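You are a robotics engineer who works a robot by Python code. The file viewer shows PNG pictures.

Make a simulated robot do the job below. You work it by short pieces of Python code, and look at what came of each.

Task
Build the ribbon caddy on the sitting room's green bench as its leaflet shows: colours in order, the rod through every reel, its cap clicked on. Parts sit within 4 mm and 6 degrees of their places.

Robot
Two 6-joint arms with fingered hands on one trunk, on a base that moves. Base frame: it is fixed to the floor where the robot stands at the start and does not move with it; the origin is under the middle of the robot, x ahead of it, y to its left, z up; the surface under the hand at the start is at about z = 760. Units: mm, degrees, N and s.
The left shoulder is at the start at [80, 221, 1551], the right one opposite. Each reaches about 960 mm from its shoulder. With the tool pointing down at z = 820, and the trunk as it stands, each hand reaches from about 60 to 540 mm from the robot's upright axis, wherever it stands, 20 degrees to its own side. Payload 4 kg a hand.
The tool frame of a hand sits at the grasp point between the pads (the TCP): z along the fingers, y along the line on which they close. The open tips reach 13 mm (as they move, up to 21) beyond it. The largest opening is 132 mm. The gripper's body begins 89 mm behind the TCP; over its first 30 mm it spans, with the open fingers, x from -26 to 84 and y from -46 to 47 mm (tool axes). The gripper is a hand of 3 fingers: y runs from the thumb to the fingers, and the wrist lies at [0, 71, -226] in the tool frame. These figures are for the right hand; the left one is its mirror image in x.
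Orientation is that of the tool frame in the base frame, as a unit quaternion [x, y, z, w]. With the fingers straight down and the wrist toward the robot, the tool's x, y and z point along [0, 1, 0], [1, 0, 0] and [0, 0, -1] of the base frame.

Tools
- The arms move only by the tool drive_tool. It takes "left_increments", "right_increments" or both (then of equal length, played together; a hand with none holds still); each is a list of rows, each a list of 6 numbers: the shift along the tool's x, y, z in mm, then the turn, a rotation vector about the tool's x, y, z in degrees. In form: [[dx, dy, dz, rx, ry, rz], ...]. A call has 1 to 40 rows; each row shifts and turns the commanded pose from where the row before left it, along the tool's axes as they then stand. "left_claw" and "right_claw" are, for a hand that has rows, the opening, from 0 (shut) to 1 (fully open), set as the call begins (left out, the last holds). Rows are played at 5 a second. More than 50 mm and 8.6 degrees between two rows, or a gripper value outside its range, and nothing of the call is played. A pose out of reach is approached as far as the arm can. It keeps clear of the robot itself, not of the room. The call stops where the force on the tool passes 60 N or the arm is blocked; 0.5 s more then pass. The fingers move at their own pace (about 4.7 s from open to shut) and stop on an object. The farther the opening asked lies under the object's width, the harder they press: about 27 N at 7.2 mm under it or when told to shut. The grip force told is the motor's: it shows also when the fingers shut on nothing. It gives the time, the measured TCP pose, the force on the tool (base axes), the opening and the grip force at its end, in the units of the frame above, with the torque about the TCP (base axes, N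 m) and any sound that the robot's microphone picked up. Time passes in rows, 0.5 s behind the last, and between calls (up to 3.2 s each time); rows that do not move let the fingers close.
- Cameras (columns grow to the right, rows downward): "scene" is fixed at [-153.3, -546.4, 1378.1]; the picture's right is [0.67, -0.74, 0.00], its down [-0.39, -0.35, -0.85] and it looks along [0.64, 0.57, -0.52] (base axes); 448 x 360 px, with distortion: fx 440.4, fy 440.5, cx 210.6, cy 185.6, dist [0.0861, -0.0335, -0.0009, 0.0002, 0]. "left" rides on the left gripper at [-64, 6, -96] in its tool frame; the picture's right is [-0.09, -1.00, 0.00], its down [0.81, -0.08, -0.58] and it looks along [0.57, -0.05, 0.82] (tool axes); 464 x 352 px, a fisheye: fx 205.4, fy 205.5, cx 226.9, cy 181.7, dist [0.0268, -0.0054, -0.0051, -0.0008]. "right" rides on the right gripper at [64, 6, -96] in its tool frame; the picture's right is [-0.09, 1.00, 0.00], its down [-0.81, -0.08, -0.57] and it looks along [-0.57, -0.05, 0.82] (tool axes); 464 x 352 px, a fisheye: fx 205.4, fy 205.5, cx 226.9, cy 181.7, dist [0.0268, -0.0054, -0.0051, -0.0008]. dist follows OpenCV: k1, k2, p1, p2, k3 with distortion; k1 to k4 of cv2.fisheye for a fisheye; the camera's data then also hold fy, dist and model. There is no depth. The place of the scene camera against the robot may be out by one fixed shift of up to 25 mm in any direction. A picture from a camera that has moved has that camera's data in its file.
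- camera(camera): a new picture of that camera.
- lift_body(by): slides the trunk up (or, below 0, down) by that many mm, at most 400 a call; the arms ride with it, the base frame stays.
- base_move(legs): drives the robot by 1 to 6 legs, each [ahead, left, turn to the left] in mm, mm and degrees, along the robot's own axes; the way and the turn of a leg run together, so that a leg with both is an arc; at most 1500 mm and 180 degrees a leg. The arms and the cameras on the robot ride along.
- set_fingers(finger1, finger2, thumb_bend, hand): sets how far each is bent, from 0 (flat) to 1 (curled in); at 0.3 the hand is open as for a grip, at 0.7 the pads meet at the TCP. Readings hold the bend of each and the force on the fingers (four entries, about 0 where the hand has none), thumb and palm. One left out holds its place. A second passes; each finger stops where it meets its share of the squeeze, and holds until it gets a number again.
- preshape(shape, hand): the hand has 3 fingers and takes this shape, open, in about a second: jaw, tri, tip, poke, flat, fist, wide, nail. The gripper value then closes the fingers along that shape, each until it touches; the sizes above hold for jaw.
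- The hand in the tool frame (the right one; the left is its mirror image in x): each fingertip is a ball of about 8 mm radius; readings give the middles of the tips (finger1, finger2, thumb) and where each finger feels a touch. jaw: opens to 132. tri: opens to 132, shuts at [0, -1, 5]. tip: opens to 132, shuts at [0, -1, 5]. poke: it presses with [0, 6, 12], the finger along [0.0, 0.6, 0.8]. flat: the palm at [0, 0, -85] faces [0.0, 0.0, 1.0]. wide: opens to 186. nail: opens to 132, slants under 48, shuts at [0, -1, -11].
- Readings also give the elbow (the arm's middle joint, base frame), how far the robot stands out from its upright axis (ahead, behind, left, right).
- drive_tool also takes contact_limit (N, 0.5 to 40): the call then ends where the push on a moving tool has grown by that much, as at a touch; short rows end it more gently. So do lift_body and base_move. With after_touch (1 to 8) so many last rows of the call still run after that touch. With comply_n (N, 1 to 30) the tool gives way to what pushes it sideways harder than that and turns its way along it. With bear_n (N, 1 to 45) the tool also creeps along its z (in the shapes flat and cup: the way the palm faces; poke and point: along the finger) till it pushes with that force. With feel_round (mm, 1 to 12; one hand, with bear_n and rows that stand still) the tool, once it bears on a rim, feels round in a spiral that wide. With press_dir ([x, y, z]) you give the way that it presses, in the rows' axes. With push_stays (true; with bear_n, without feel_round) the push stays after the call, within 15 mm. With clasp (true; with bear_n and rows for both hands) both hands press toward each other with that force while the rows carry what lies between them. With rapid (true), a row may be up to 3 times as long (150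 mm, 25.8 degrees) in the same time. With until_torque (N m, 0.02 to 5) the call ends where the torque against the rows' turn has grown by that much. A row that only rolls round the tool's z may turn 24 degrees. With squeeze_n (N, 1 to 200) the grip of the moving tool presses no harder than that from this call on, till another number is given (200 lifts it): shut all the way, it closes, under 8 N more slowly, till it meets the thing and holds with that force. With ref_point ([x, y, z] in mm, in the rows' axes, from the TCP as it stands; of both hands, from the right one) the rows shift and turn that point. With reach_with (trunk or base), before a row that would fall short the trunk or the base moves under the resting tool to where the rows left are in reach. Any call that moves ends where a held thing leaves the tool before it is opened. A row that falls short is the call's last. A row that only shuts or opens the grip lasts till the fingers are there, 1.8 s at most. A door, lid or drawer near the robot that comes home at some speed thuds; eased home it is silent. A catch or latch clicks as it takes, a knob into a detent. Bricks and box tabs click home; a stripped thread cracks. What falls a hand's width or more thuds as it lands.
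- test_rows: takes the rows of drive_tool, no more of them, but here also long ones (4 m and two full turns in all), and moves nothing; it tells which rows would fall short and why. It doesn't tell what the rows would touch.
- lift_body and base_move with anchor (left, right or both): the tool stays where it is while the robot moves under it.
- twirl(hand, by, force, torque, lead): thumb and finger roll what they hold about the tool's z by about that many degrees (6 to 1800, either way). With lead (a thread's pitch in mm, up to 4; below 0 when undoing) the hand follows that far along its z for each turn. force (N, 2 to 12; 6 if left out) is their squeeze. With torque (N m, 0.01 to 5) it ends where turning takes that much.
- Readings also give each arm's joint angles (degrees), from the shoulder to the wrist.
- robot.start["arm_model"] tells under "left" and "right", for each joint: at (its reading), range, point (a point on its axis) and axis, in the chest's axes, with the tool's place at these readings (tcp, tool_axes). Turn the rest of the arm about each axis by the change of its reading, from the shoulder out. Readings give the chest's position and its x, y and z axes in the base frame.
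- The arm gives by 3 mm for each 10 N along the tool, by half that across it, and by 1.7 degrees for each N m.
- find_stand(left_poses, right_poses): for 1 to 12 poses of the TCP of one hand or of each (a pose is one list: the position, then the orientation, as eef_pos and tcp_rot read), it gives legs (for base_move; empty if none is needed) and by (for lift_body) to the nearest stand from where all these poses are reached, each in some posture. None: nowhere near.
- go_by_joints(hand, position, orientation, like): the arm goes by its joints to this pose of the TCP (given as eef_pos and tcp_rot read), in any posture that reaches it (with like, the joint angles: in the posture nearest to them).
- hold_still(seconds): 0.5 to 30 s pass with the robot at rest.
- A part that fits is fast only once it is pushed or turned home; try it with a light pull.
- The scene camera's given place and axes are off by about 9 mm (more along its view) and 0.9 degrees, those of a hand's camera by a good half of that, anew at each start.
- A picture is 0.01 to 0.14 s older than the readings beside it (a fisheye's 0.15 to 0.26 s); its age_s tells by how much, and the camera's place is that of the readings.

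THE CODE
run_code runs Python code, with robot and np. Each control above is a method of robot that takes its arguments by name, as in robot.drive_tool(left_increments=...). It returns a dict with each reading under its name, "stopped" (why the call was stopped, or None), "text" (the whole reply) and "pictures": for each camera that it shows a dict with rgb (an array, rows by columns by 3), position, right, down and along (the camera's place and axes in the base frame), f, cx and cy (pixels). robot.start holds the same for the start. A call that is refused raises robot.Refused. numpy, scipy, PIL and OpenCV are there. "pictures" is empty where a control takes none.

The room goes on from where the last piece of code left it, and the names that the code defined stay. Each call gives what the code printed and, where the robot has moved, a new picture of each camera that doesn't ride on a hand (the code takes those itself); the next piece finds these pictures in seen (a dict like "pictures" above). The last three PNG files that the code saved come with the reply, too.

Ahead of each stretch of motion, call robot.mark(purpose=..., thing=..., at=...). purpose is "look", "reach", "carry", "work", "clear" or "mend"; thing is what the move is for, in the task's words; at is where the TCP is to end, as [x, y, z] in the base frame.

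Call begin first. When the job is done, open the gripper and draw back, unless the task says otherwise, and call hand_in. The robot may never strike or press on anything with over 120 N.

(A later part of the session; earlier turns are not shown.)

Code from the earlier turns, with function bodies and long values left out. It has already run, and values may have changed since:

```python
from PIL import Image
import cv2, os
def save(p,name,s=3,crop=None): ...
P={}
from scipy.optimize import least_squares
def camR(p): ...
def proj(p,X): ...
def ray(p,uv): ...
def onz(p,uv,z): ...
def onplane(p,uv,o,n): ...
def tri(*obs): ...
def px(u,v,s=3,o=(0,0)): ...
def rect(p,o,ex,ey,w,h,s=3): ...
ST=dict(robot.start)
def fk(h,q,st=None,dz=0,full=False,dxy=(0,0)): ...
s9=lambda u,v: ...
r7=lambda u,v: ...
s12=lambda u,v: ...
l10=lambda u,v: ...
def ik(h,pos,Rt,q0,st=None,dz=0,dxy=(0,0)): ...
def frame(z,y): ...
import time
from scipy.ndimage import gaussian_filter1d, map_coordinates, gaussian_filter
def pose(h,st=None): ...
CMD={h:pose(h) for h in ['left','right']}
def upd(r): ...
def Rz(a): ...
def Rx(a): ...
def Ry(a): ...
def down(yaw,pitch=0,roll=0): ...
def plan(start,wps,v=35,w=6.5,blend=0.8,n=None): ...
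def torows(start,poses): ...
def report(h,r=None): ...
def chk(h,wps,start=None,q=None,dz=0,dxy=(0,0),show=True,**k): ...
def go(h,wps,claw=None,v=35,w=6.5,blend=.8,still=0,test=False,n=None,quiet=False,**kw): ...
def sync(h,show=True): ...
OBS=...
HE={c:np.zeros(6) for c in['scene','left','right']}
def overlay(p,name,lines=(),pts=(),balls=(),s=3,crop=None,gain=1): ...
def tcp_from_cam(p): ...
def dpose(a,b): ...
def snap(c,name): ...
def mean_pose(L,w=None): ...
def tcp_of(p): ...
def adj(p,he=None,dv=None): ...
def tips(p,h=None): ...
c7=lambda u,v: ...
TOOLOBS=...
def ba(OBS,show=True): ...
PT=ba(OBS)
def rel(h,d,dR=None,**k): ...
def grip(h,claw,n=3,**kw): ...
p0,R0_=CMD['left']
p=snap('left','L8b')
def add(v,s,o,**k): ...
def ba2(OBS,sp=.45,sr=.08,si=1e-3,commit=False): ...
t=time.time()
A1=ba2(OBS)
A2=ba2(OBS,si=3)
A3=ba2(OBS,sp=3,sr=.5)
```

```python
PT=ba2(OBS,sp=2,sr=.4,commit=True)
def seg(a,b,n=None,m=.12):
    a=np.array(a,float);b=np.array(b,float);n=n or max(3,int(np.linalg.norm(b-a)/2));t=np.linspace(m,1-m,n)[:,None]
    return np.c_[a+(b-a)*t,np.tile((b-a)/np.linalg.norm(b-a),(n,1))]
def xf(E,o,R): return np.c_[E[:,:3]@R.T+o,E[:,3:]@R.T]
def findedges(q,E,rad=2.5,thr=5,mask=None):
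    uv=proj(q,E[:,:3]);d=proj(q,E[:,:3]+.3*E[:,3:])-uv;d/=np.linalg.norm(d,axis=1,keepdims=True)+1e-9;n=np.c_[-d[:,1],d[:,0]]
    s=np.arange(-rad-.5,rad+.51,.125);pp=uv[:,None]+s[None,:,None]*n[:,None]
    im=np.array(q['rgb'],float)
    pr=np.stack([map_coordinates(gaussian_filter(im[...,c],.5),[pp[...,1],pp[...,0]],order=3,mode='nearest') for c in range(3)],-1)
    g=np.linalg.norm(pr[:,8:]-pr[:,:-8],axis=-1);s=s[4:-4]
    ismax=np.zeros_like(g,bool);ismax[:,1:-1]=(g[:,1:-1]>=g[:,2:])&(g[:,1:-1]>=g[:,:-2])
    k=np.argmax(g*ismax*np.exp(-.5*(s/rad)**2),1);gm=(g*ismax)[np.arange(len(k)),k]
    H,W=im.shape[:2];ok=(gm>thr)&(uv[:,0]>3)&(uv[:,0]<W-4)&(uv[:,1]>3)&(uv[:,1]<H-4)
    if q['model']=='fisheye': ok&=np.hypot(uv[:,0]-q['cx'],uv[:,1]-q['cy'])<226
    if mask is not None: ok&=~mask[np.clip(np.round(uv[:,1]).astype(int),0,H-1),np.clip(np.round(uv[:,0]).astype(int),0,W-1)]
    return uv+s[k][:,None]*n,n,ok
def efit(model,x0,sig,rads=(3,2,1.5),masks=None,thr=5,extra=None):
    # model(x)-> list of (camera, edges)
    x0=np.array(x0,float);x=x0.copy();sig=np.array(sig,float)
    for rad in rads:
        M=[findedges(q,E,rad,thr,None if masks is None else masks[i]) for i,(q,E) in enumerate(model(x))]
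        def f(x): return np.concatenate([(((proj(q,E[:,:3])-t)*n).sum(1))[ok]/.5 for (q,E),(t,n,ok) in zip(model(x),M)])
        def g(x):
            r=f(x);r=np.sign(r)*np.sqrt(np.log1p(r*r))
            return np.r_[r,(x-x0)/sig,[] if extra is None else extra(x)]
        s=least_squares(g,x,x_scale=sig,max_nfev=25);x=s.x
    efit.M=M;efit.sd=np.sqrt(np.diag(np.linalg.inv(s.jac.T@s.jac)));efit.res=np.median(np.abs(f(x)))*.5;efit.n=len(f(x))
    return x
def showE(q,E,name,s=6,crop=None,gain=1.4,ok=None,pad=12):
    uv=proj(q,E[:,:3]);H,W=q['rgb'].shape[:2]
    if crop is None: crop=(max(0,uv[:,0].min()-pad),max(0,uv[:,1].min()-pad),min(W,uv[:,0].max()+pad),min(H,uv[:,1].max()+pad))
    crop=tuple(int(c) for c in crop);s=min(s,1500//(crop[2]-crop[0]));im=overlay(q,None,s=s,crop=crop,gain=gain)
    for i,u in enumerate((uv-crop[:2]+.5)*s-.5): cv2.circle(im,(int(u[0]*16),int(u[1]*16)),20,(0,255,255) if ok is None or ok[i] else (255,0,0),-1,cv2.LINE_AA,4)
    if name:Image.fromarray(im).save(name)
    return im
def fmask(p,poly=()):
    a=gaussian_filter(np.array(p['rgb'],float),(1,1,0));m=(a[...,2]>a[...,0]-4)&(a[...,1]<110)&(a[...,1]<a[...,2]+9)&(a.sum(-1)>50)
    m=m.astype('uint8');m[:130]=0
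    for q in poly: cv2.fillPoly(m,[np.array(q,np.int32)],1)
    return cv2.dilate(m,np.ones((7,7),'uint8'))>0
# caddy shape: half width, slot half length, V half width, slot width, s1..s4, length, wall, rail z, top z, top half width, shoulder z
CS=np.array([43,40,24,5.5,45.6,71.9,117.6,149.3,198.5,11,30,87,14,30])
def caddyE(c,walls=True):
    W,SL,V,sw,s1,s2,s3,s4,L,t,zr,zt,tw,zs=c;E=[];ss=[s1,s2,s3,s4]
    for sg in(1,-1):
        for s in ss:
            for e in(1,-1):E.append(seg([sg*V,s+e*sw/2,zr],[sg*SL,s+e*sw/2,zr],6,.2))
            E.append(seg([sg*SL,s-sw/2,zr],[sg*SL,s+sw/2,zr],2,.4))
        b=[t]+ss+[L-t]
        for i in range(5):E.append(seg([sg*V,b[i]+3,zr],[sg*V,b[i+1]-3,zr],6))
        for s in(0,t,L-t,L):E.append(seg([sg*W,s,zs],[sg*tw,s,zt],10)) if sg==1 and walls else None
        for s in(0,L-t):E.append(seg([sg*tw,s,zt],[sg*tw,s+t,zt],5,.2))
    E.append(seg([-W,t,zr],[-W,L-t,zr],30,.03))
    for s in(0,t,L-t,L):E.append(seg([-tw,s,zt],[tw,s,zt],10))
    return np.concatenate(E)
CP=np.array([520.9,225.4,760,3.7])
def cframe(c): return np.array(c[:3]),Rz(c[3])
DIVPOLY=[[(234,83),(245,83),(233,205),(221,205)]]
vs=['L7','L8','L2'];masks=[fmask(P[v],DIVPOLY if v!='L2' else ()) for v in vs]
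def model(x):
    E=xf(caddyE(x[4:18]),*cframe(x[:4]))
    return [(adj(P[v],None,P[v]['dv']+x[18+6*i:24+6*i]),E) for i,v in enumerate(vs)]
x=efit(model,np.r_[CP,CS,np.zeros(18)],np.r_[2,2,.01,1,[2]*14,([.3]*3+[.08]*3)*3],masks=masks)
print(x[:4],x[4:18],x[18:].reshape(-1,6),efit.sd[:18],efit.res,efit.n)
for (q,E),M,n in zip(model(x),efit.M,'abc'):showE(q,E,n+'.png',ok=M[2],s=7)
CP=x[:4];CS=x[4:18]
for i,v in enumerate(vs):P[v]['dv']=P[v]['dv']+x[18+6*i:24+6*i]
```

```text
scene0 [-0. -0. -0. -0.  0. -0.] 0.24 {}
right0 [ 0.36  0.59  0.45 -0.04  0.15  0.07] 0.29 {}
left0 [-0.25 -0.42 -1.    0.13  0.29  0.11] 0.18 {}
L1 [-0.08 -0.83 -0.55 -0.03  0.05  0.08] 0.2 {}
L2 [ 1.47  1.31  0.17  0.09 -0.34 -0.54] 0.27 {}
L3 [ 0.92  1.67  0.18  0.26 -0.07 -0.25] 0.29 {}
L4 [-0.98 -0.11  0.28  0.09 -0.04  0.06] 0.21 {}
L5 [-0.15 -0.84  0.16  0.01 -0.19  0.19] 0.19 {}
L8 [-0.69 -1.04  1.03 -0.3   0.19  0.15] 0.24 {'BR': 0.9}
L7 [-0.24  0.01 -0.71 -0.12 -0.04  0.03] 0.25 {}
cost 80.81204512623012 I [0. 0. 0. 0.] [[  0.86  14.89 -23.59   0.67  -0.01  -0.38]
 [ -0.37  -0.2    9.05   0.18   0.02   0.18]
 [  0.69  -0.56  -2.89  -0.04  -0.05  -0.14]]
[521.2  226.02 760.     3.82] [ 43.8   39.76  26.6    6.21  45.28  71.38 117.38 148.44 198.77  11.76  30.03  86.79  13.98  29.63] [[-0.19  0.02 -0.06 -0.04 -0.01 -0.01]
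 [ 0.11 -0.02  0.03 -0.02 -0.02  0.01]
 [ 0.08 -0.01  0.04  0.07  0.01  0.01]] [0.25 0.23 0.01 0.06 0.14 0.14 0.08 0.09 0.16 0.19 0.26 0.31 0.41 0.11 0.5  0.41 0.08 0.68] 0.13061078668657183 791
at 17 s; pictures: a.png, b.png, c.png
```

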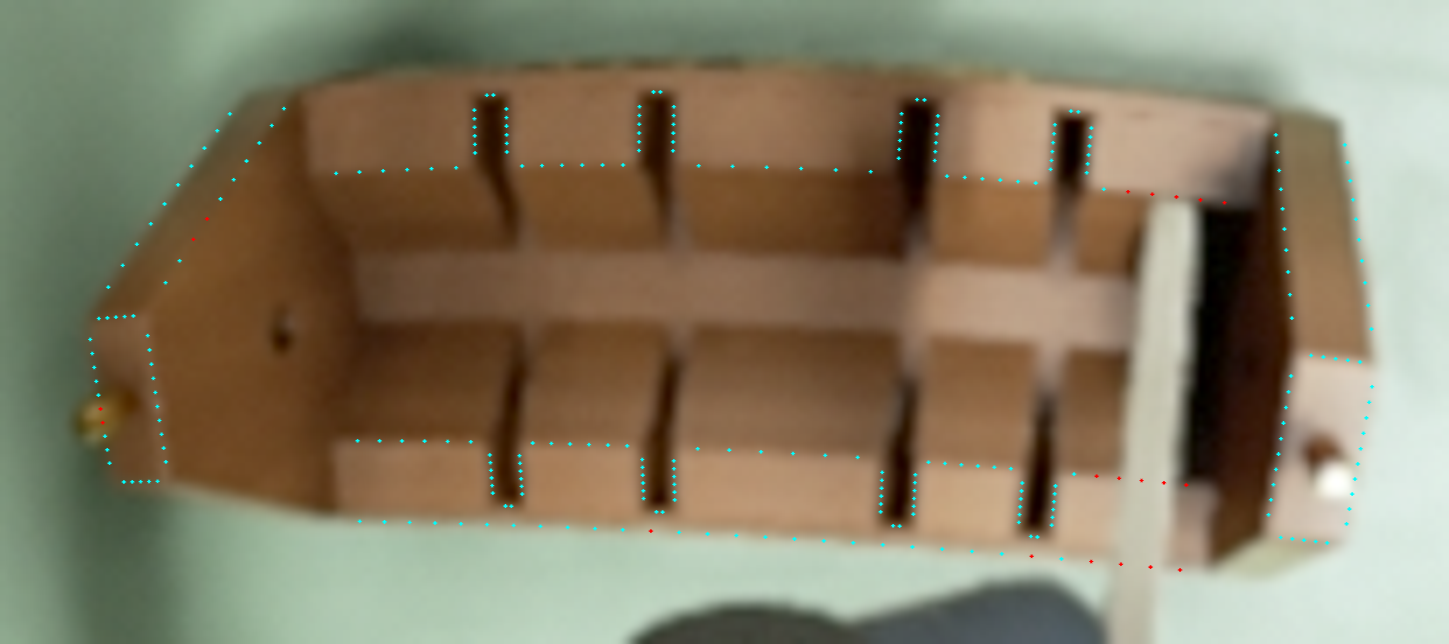

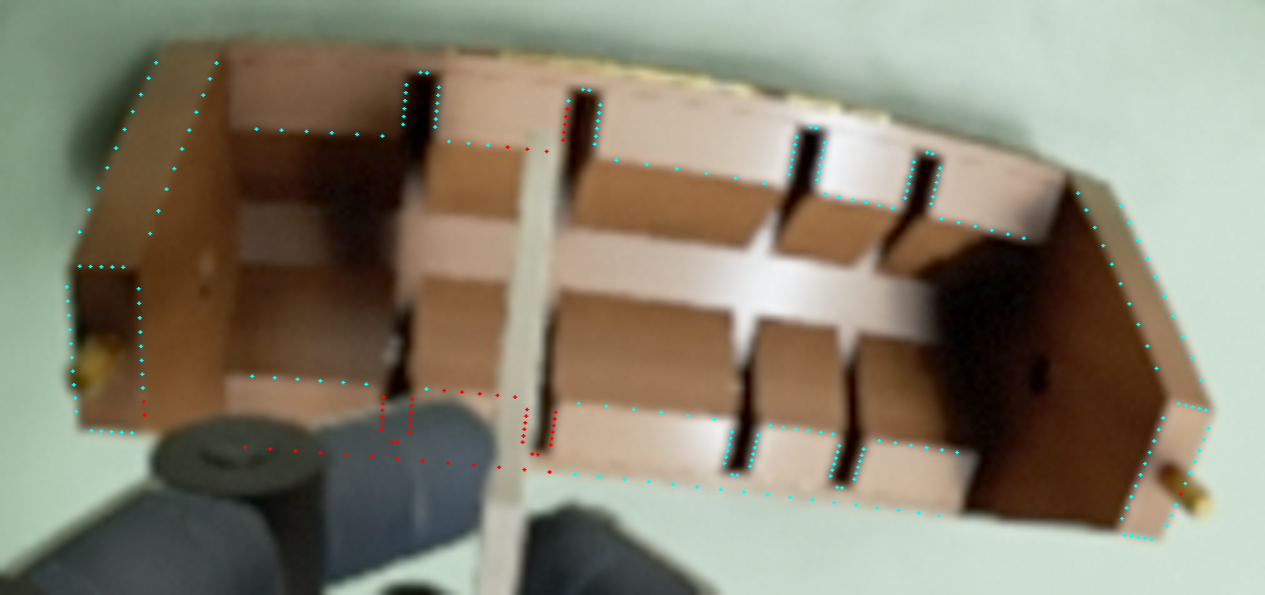

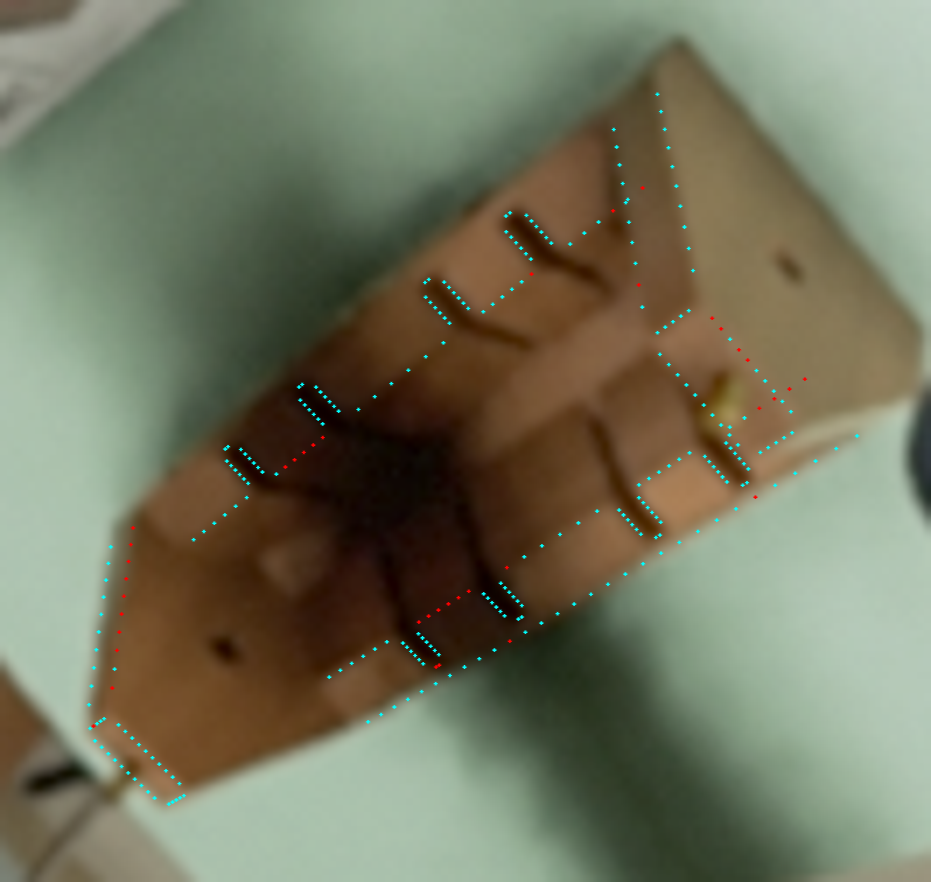

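```python
DS=np.array([14,38.5,57,37.5,77,4.])
def prismE(poly,t,campos,skip=(),zmin=None):
    # convex polygon (u,z) counter-clockwise, extruded along s; visible edges only
    poly=np.array(poly,float);n=len(poly);E=[];vis=[]
    for i in range(n):
        a,b=poly[i],poly[(i+1)%n];nn=np.array([b[1]-a[1],a[0]-b[0]]);nn/=np.linalg.norm(nn);d=campos[[0,2]]-a;vis.append(nn@d/np.linalg.norm(campos-[a[0],0,a[1]]))
    near=np.sign(campos[1]);fv=abs(campos[1])/np.linalg.norm(campos)
    for i in range(n):
        a,b=poly[i],poly[(i+1)%n]
        if i in skip: continue
        wpx=vis[i]*t*(205 if np.linalg.norm(campos)<500 else 440)/np.linalg.norm(campos)
        sides=[near] if vis[i]<=0 else ([near,-near] if wpx>2.5 or fv<.25 else [-near])
        for s in sides:
            if fv<.25 and vis[i]<.15: continue
            E.append(seg([a[0],s*t/2,a[1]],[b[0],s*t/2,b[1]],12))
    if fv<.6:
        for i in range(n):
            if (vis[i]>0)!=(vis[i-1]>0) or min(vis[i],vis[i-1])>.3:E.append(seg([poly[i][0],-t/2,poly[i][1]],[poly[i][0],t/2,poly[i][1]],4,.35))
    return np.concatenate(E)
def divpoly(d): tw,W,hs,Wb,H,t=d;return [(tw,0),(-tw,0),(-W,-hs),(-Wb,-H),(Wb,-H),(W,-hs)]
def divlines(d,o,R):
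    return [np.array([[u,s*d[5]/2,z] for u,z in divpoly(d)+divpoly(d)[:1]])@R.T+o for s in(1,-1)]
def dframe(x): return np.array(x[:3]),Rz(x[3])@Rx(x[4])@Ry(x[5] if len(x)>5 else 0)
DP=[np.r_[(PT['d%da'%i]+PT['d%db'%i])/2,-4.3,0] for i in(1,2,3,4)]
def divE(d,fr,q,fr0,skip=()):
    # visibility is taken from the first guess so that the sample set stays the same
    E0=prismE(divpoly(DS),DS[5],fr0[1].T@(q['position']-fr0[0]),skip)
    if d is not DS:
        z=E0[:,2];zz=np.interp(-z,[0,DS[2],DS[4]],[0,d[2],d[4]]);w0=np.interp(-z,[0,DS[2],DS[4]],DS[[0,1,3]]);w1=np.interp(zz,[0,d[2],d[4]],d[[0,1,3]])
        E0=np.c_[E0[:,0]*w1/w0,E0[:,1]*d[5]/DS[5],-zz,E0[:,3:]]
    return xf(E0,*fr)
pairs=[('L4',0),('L4',1),('L4',2),('L5',0),('L5',2),('L3',0),('L3',1),('scene0',0),('scene0',1),('scene0',2),('scene0',3),('right0',3),('right0',2)]
QQ={v:adj(P[v]) for v,_ in pairs}
def model(x): return [(QQ[v],divE(x[:6],dframe(x[6+5*i:11+5*i]),QQ[v],dframe(DP[i]),skip=(3,))) for v,i in pairs]
x=efit(model,np.r_[DS,np.concatenate(DP)],np.r_[1,2,4,2,2,.1,[1,1,1,1,2]*4],rads=(2,1.5,1.5))
print(x[:6],efit.sd[:6],x[6:].reshape(4,5),efit.res)
DP=list(x[6:].reshape(4,5));DS=x[:6].copy()
ls=sum([divlines(DS,*dframe(d)) for d in DP],[])
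overlay(QQ['L4'],'a.png',lines=ls,s=7,crop=(205,60,410,175));overlay(QQ['scene0'],'b.png',lines=ls,s=12,crop=(200,185,300,275))
q=adj(P['L8']);o,R=q['T']
T2D=np.array([[-1,0,0],[0,1,0],[0,0,-1.]])
def heldframe(q,x): o,R=q['T'];a,B=dframe(x);return o+R@T2D@a,R@T2D@B
H0=np.array([0,-.7,1.5,0,0,0])
x=efit(lambda x:[(q,divE(DS,heldframe(q,x),q,heldframe(q,H0)))],H0,[1,1,1,2,3,1])
print(x,efit.sd,efit.res);HD=x
a=overlay(q,None,lines=divlines(DS,*heldframe(q,x)),s=7,crop=(205,70,265,213))
b=overlay(adj(P['S8']),None,lines=divlines(DS,*heldframe(q,x)),s=13,crop=(100,110,160,187))
Image.fromarray(np.concatenate([a,b],1)).save('c.png')
```

```text
[14.3  38.64 54.64 38.4  76.79  4.24] [0.07 0.16 0.44 0.14 0.46 0.05] [[ 482.03  -19.38  842.59   -4.58    0.29]
 [ 477.88  -74.35  842.86   -4.53    0.42]
 [ 473.25 -129.89  842.3    -5.08    0.57]
 [ 468.72 -185.06  842.82   -2.56   -0.71]] 0.1733817916336089
[ 0.55 -0.72  1.33 -0.2   1.99  0.04] [0.49 0.09 0.85 0.56 0.57 0.98] 0.34333152578636716
at 17 s; pictures: a.png, b.png, c.png
```

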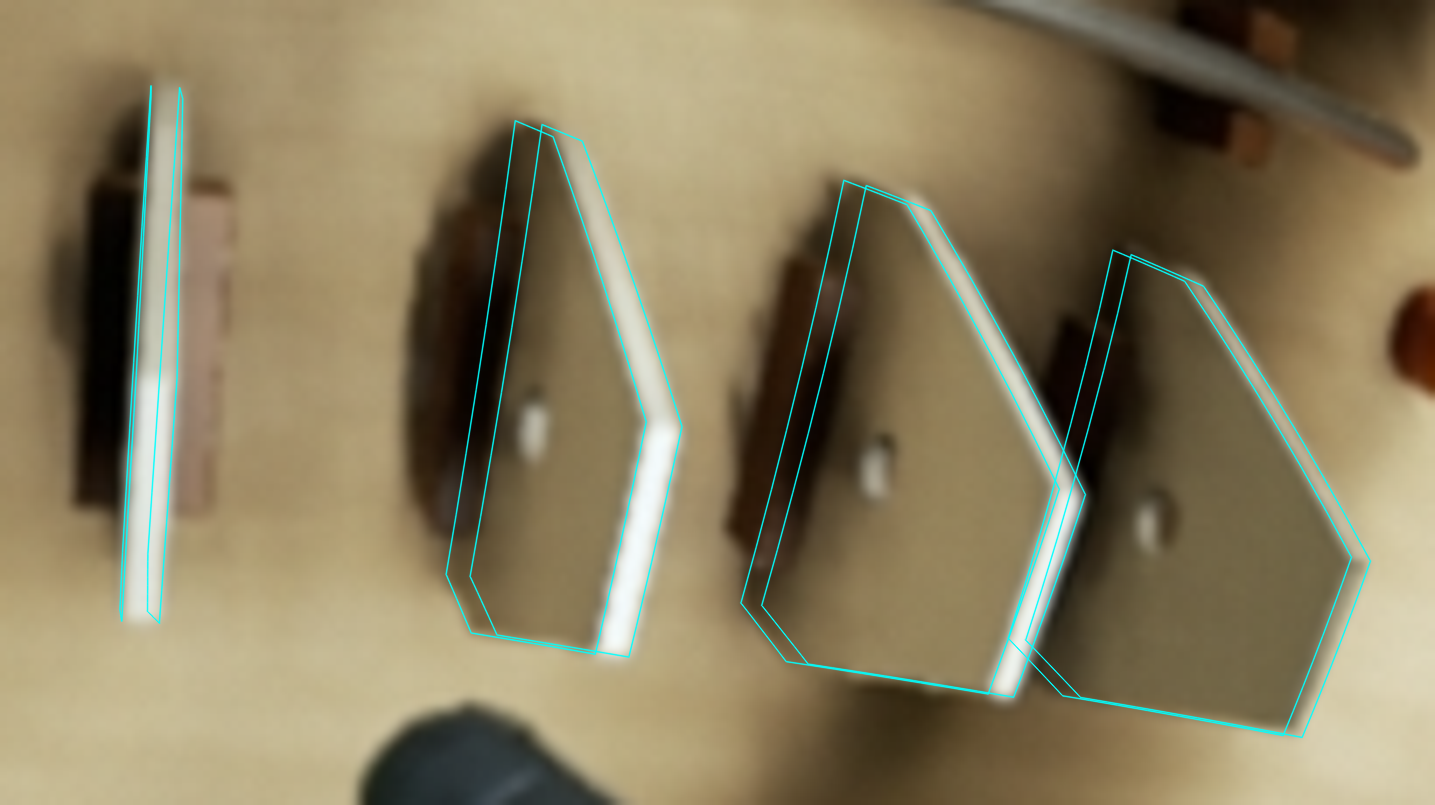

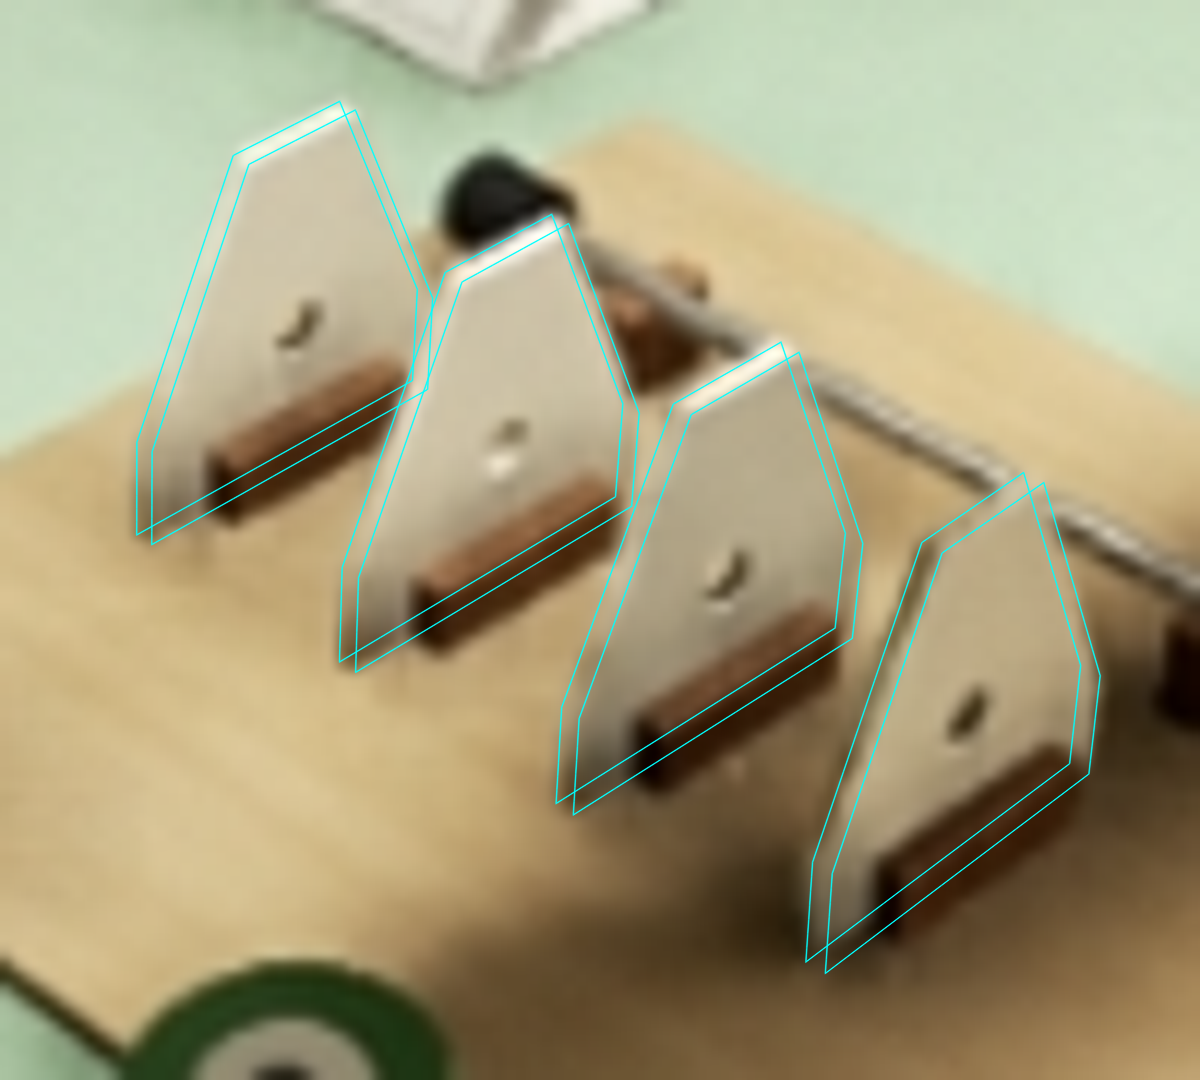

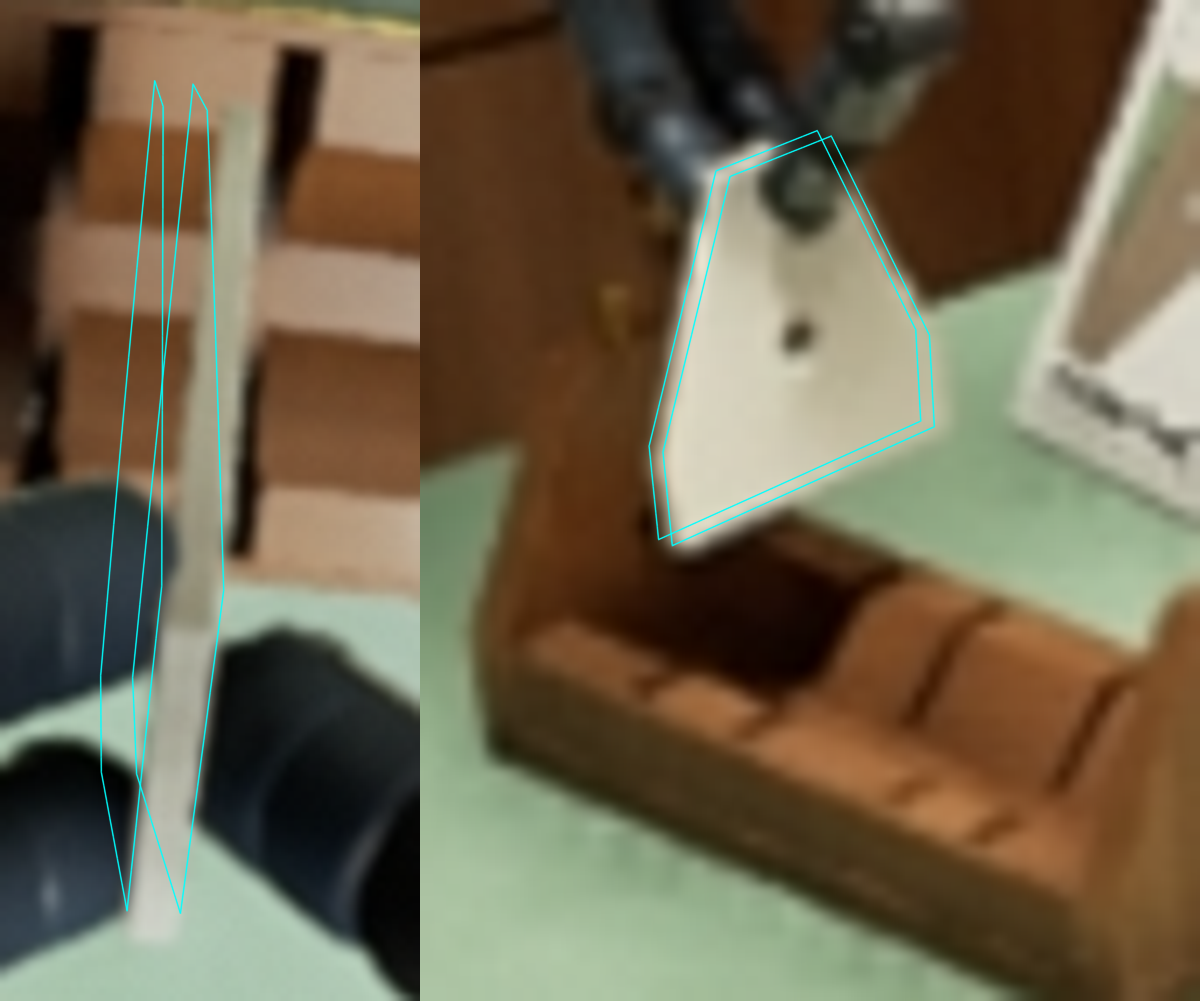

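```python
DS[5]=4.1
def fitheld(views,H0,sig=(1,1,1,2,3,1)):
    qs=[adj(P[v]) for v in views];H0=np.array(H0,float)
    E=np.concatenate([seg([-DS[0],s*DS[5]/2,0],[DS[0],s*DS[5]/2,0],14) for s in(1,-1)]+[seg([DS[0],s*DS[5]/2,0],[DS[1],s*DS[5]/2,-DS[2]],24,.05) for s in(1,-1)]+[seg([u,-2,z],[u,2,z],6,.35) for u,z in[(-DS[0],0),(DS[0],0),(DS[3],-DS[4])]])
    best=None
    for dt in(-3,-1.5,0,1.5,3):
        x=efit(lambda x:[(q,xf(E,*heldframe(q,x))) for q in qs],H0+[0,0,0,0,dt,0],sig)
        sc=efit.n/(efit.res+.25)
        if best is None or sc>best[0]:best=(sc,x,efit.sd,efit.res,efit.n)
    print('held',*best[1:]);return best[1]
HD=fitheld(['L8','L7'],[-1,-.7,2.5,0,-3.5,0])
q=adj(P['L8'])
a=overlay(q,None,lines=divlines(DS,*heldframe(q,HD)),s=7,crop=(205,70,265,213))
q7=adj(P['L7']);a7=overlay(q7,None,lines=divlines(DS,*heldframe(q7,HD)),s=7,crop=(205,70,265,213))
b=overlay(adj(P['S8']),None,lines=divlines(DS,*heldframe(q,HD)),s=13,crop=(100,110,160,187))
Image.fromarray(np.concatenate([a,a7,b],1)).save('c.png')
def inC(X,c=None): o,R=cframe(CP if c is None else c);return (np.array(X)-o)@R
o,R=heldframe(q,HD);print(inC([o,o+R@[38.4,0,-76.8],o+R@[-38.4,0,-76.8]]))
print(dpose(q['T'],CMD['left']))
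```

```text
held [-1.81 -0.63  2.81 -0.84 -3.6  -0.72] [0.2  0.05 0.33 0.25 0.22 0.15] 0.24390596233070436 187
[[ -2.27 133.1  148.91]
 [ 36.74 127.79  72.61]
 [-40.06 127.89  71.98]]
[-1.19 -0.57  1.09 -0.34  0.23  0.23]
at 17 s; pictures: c.png
```

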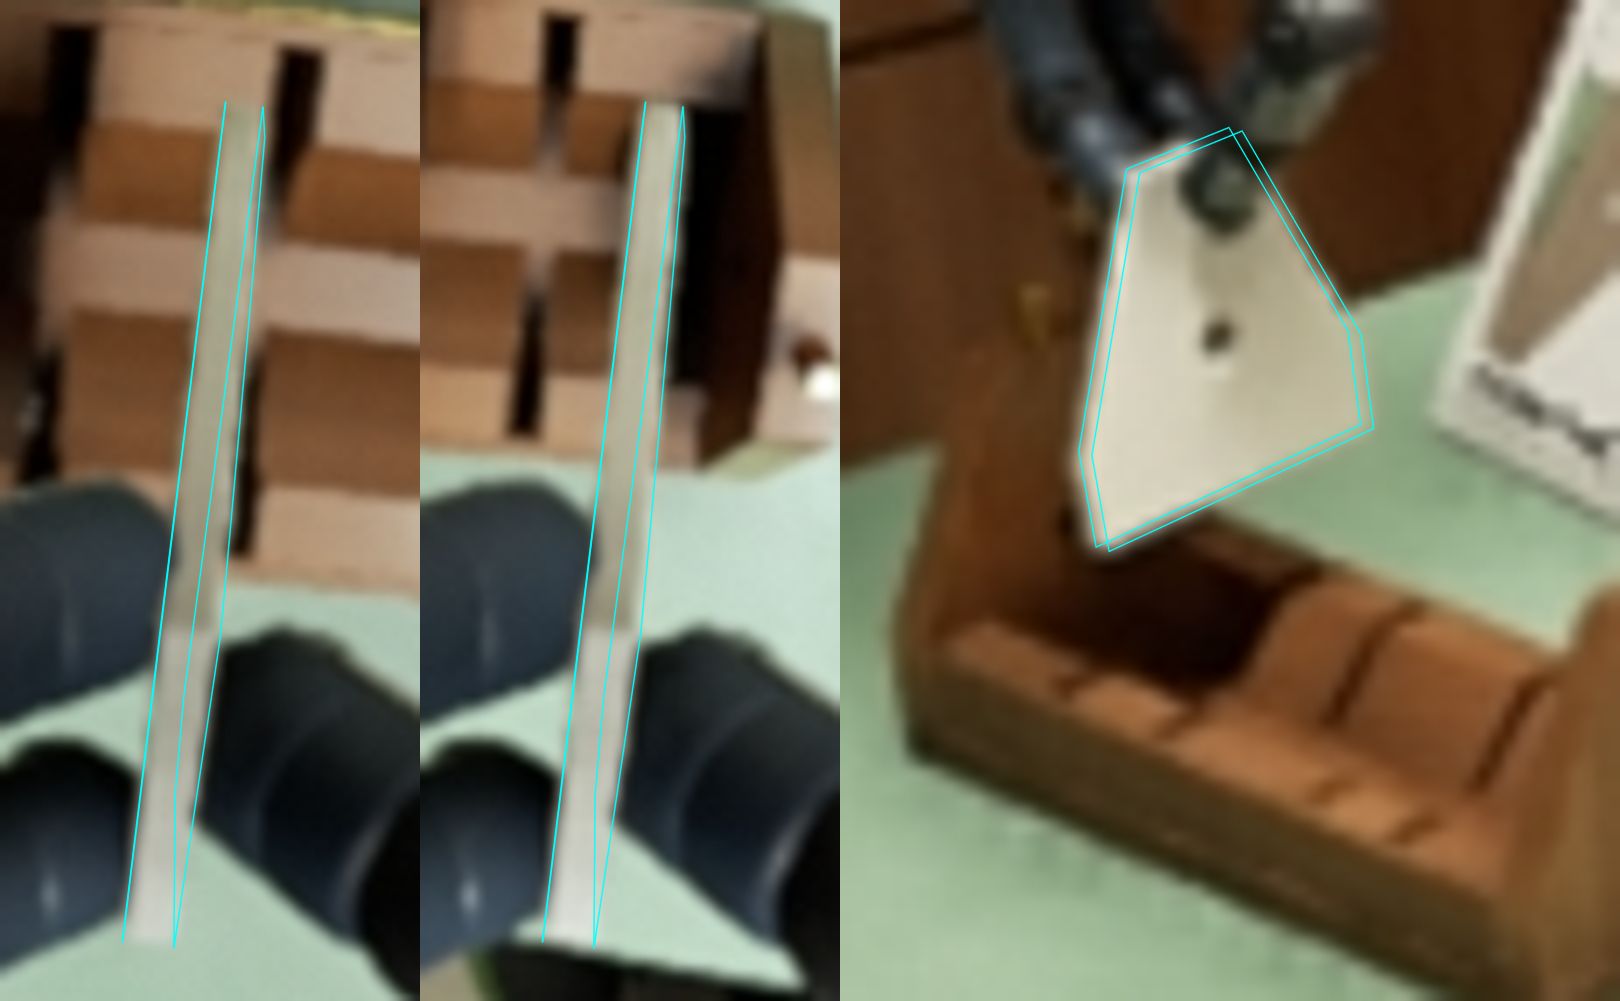

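```python
def retarget(h,q,cur,tgt):
    # new commanded pose that takes the held frame from cur to tgt
    dR=tgt[1]@cur[1].T;o,R=q['T'];o2=tgt[0]+dR@(o-cur[0])
    return (q['cmd'][0]+(o2-o),dR@q['cmd'][1])
def Cpt(u,s,z): o,R=cframe(CP);return o+R@np.array([u,s,z],float)
SEATED=[]
def occl(q,polys,dil=5):
    m=np.zeros(q['rgb'].shape[:2],'uint8')
    for l in polys:
        X=np.concatenate([np.linspace(l[i],l[i+1],6) for i in range(len(l)-1)]);cv2.fillConvexPoly(m,cv2.convexHull(np.round(proj(q,X)).astype(np.int32)),1)
    return cv2.dilate(m,np.ones((dil,dil),'uint8'))>0
def fitview(v,dv0=None,held=True,rads=(4,3,2,1.5),extra=()):
    p=P[v];dv0=np.array(DV0 if dv0 is None else dv0,float);E=xf(caddyE(CS),*cframe(CP))
    m=fmask(p,DIVPOLY if held else ())|occl(adj(p,None,dv0),[np.concatenate(divlines(DS,Cpt(0,CS[4+i],85),Rz(CP[3]))) for i in SEATED]+list(extra))
    x=efit(lambda x:[(adj(p,None,x),E)],dv0,[1.5]*3+[.25]*3,rads=rads,masks=[m]);p['dv']=x
    print('view',v,x,efit.res,efit.n,'true-cmd',dpose(adj(p)['T'],p['cmd']));return adj(p),E,efit.M[0][2]
DV0=P['L8']['dv']
def divcheck(v,k):
    global HD
    snap('left',v);q,E,ok=fitview(v);HD=fitheld([v],HD);o,R=heldframe(q,HD)
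    print('top, far and near bottom corners against the slot',inC([o,o+R@[38.4,0,-76.8],o+R@[-38.4,0,-76.8]])-[0,CS[4+k],0])
    showE(q,E,'a.png',ok=ok)
    a=overlay(q,None,lines=divlines(DS,o,R),s=7,crop=(205,70,265,213));b=overlay(adj(snap('scene','S'+v)),None,lines=divlines(DS,o,R),s=13,crop=(100,115,180,192))
    Image.fromarray(np.concatenate([a,b],1)).save('c.png');return q
tg=retarget('left',q,heldframe(q,HD),(Cpt(0,CS[7],110),Rz(CP[3])));print(tg[0])
go('left',[(tg[0]+[0,0,15],tg[1],20),(*tg,12)])
q=divcheck('L9',3)
```

```text
[514.21 375.65 866.12]
left t 18.9 pos [513.8 376.6 865.8] err [-0.41  0.95 -0.32] rerr [-0.03  0.23 -0.03] F [-0.4, 0.0, 0.5] T [0.0, 0.03, 0.03] w 2.5 g 14.4 ff [6.3, 6.2, 0.0, 0.1, 12.6, 0.1] stop None
   > left_touch: [[-11.1, 1.2, 4.2], [12.2, 1.6, 3.9], [-0.5, -2.4, 3.3]]
   > left joints allow a turn about the tool's z of: [250.0, -90.0]
view L9 [-0.32  0.13  0.78 -0.34  0.01  0.14] 0.12480041001382006 216 true-cmd [-0.81  0.74  0.61 -0.36  0.17  0.13]
held [-1.64 -0.58  2.97 -0.94 -3.41 -1.97] [0.24 0.06 0.36 0.32 0.29 0.18] 0.12519368369628317 93
top, far and near bottom corners against the slot [[  0.63   1.34 109.68]
 [ 40.76   1.39  33.77]
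 [-36.02   1.7   32.04]]
at 19 s; pictures: scene, a.png, c.png
```

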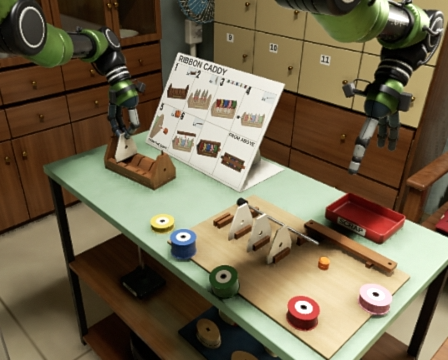

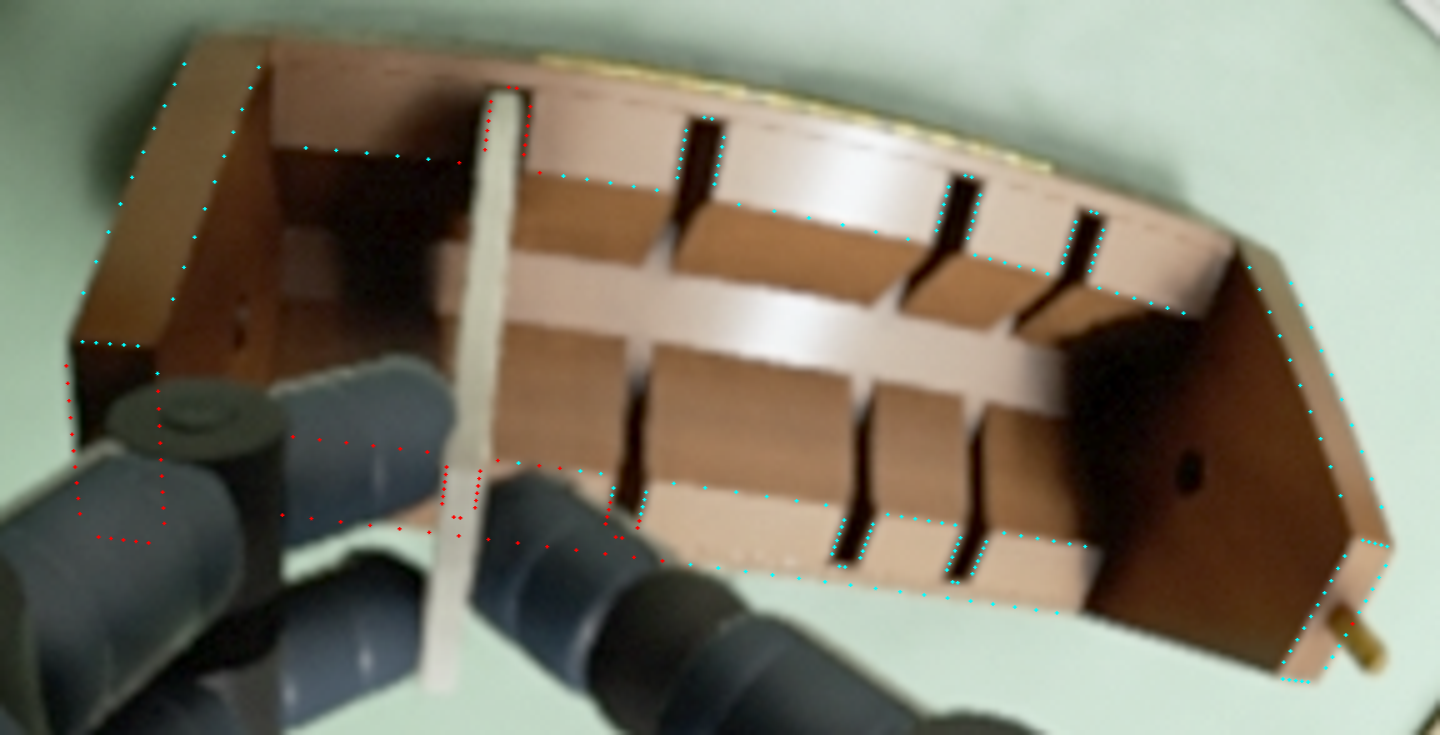

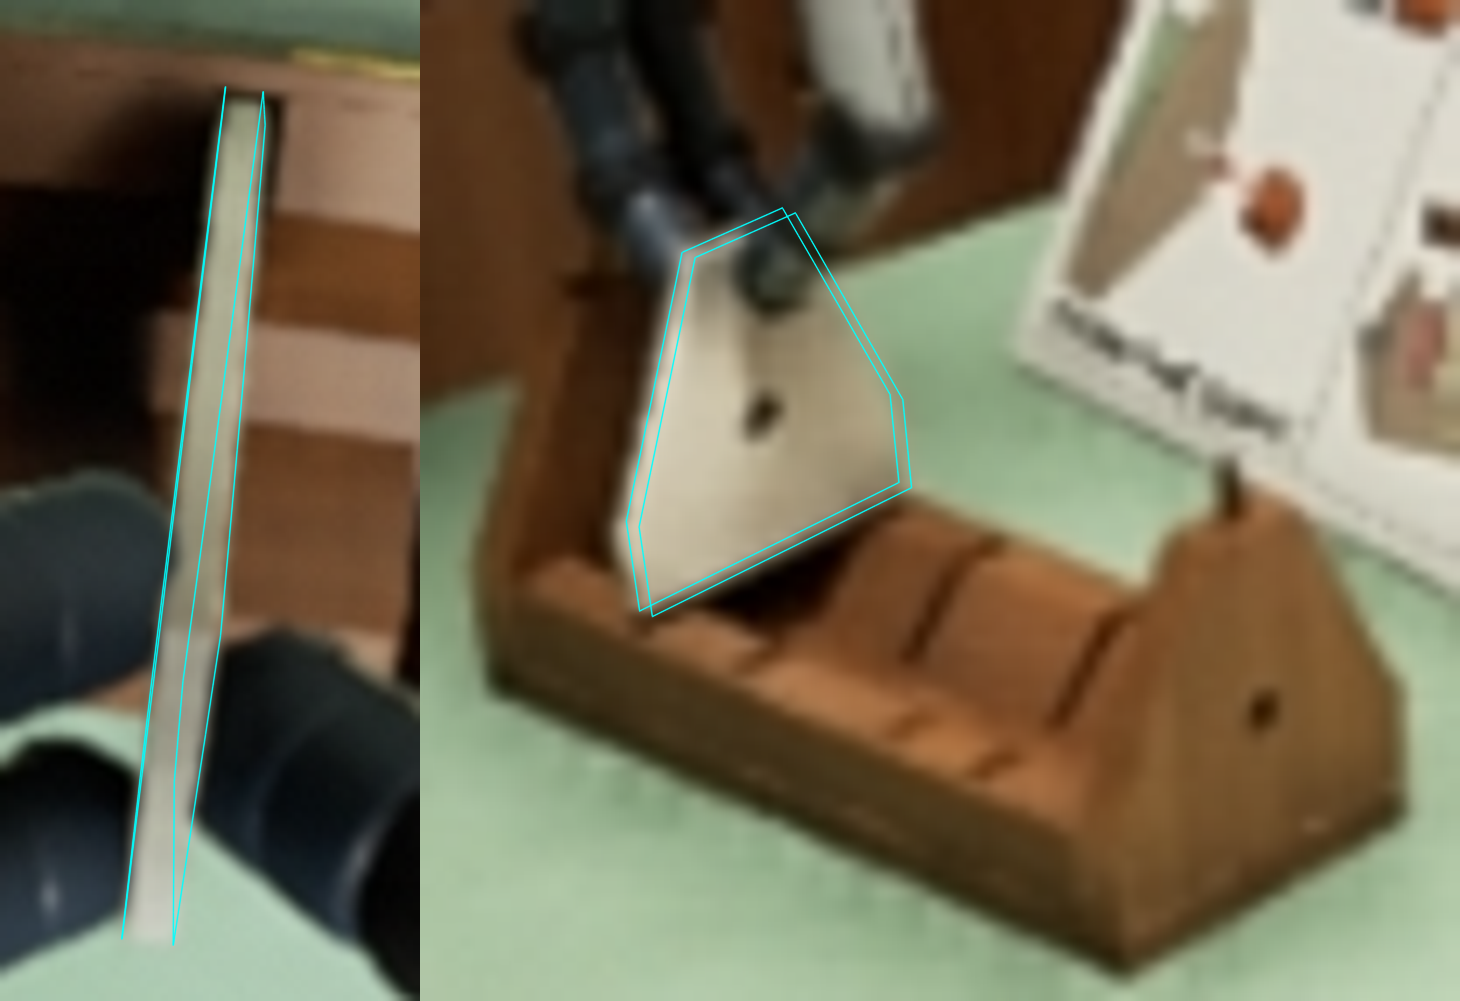

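```python
def steps(h,ds,claw=None,quiet=False,**kw):
    # ds: shifts in base axes, one per row
    p,R=CMD[h];rows=[[float(x) for x in R.T@np.array(d,float)]+[0.,0.,0.] for d in ds];a={h+'_increments':rows}
    if claw is not None:a[h+'_claw']=float(claw)
    r=upd(robot.drive_tool(**a,**kw));CMD[h]=(p+np.sum(ds,0),R);report(h,r)
    if r['stopped'] or 'out of reach' in r['text'] or any(k in kw for k in('comply_n','bear_n')): sync(h)
    return r
RC=Rz(CP[3])
HD[5]=-.8
r=steps('left',[RC@[-.6,-1.4,-.5],[0,0,-1]]+[[0,0,-1.5]]*3+[[0,0,-3.5]]*4+[[0,0,-1.2]]*5,contact_limit=2.5)
q=divcheck('L10',3)
```

```text
left t 20.8 pos [514.  375.  862.7] err [ 0.3   0.79 22.58] rerr [-0.03  0.23 -0.03] F [-0.9, -0.1, 0.9] T [0.01, 0.07, -0.04] w 1.8 g 13.9 ff [5.6, 7.1, 0.0, 0.0, 12.8, 0.0] stop stopped in row 7 (left hand): the force on the tool changed by as much as was asked; the commanded pose now lies on the row's line, as far along as the tool got
   > left_touch: [[-12.2, 2.0, 5.1], [11.1, 1.3, 4.0], [0.5, -2.8, 4.1]]
   > left joints allow a turn about the tool's z of: [250.0, -90.0]
   > stopped in row 7 (left hand): the force on the tool changed by as much as was asked; the commanded pose now lies on the row's line, as far along as the tool got
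sync [-0.42 -0.78 -0.99] [ 0.03 -0.22  0.04] rms 0.26367906391574636
view L10 [-0.26  0.68 -1.59 -0.21  0.09  0.11] 0.1242271966453381 207 true-cmd [-0.33  0.82 -1.49 -0.24  0.25  0.11]
held [-1.7  -0.73  3.17  0.11 -3.38 -1.33] [0.26 0.06 0.37 0.32 0.28 0.2 ] 0.1303386496058811 92
top, far and near bottom corners against the slot [[  0.34  -0.18 103.36]
 [ 39.58   0.83  26.99]
 [-37.2   -0.25  26.14]]
at 21 s; pictures: scene, a.png, c.png
```

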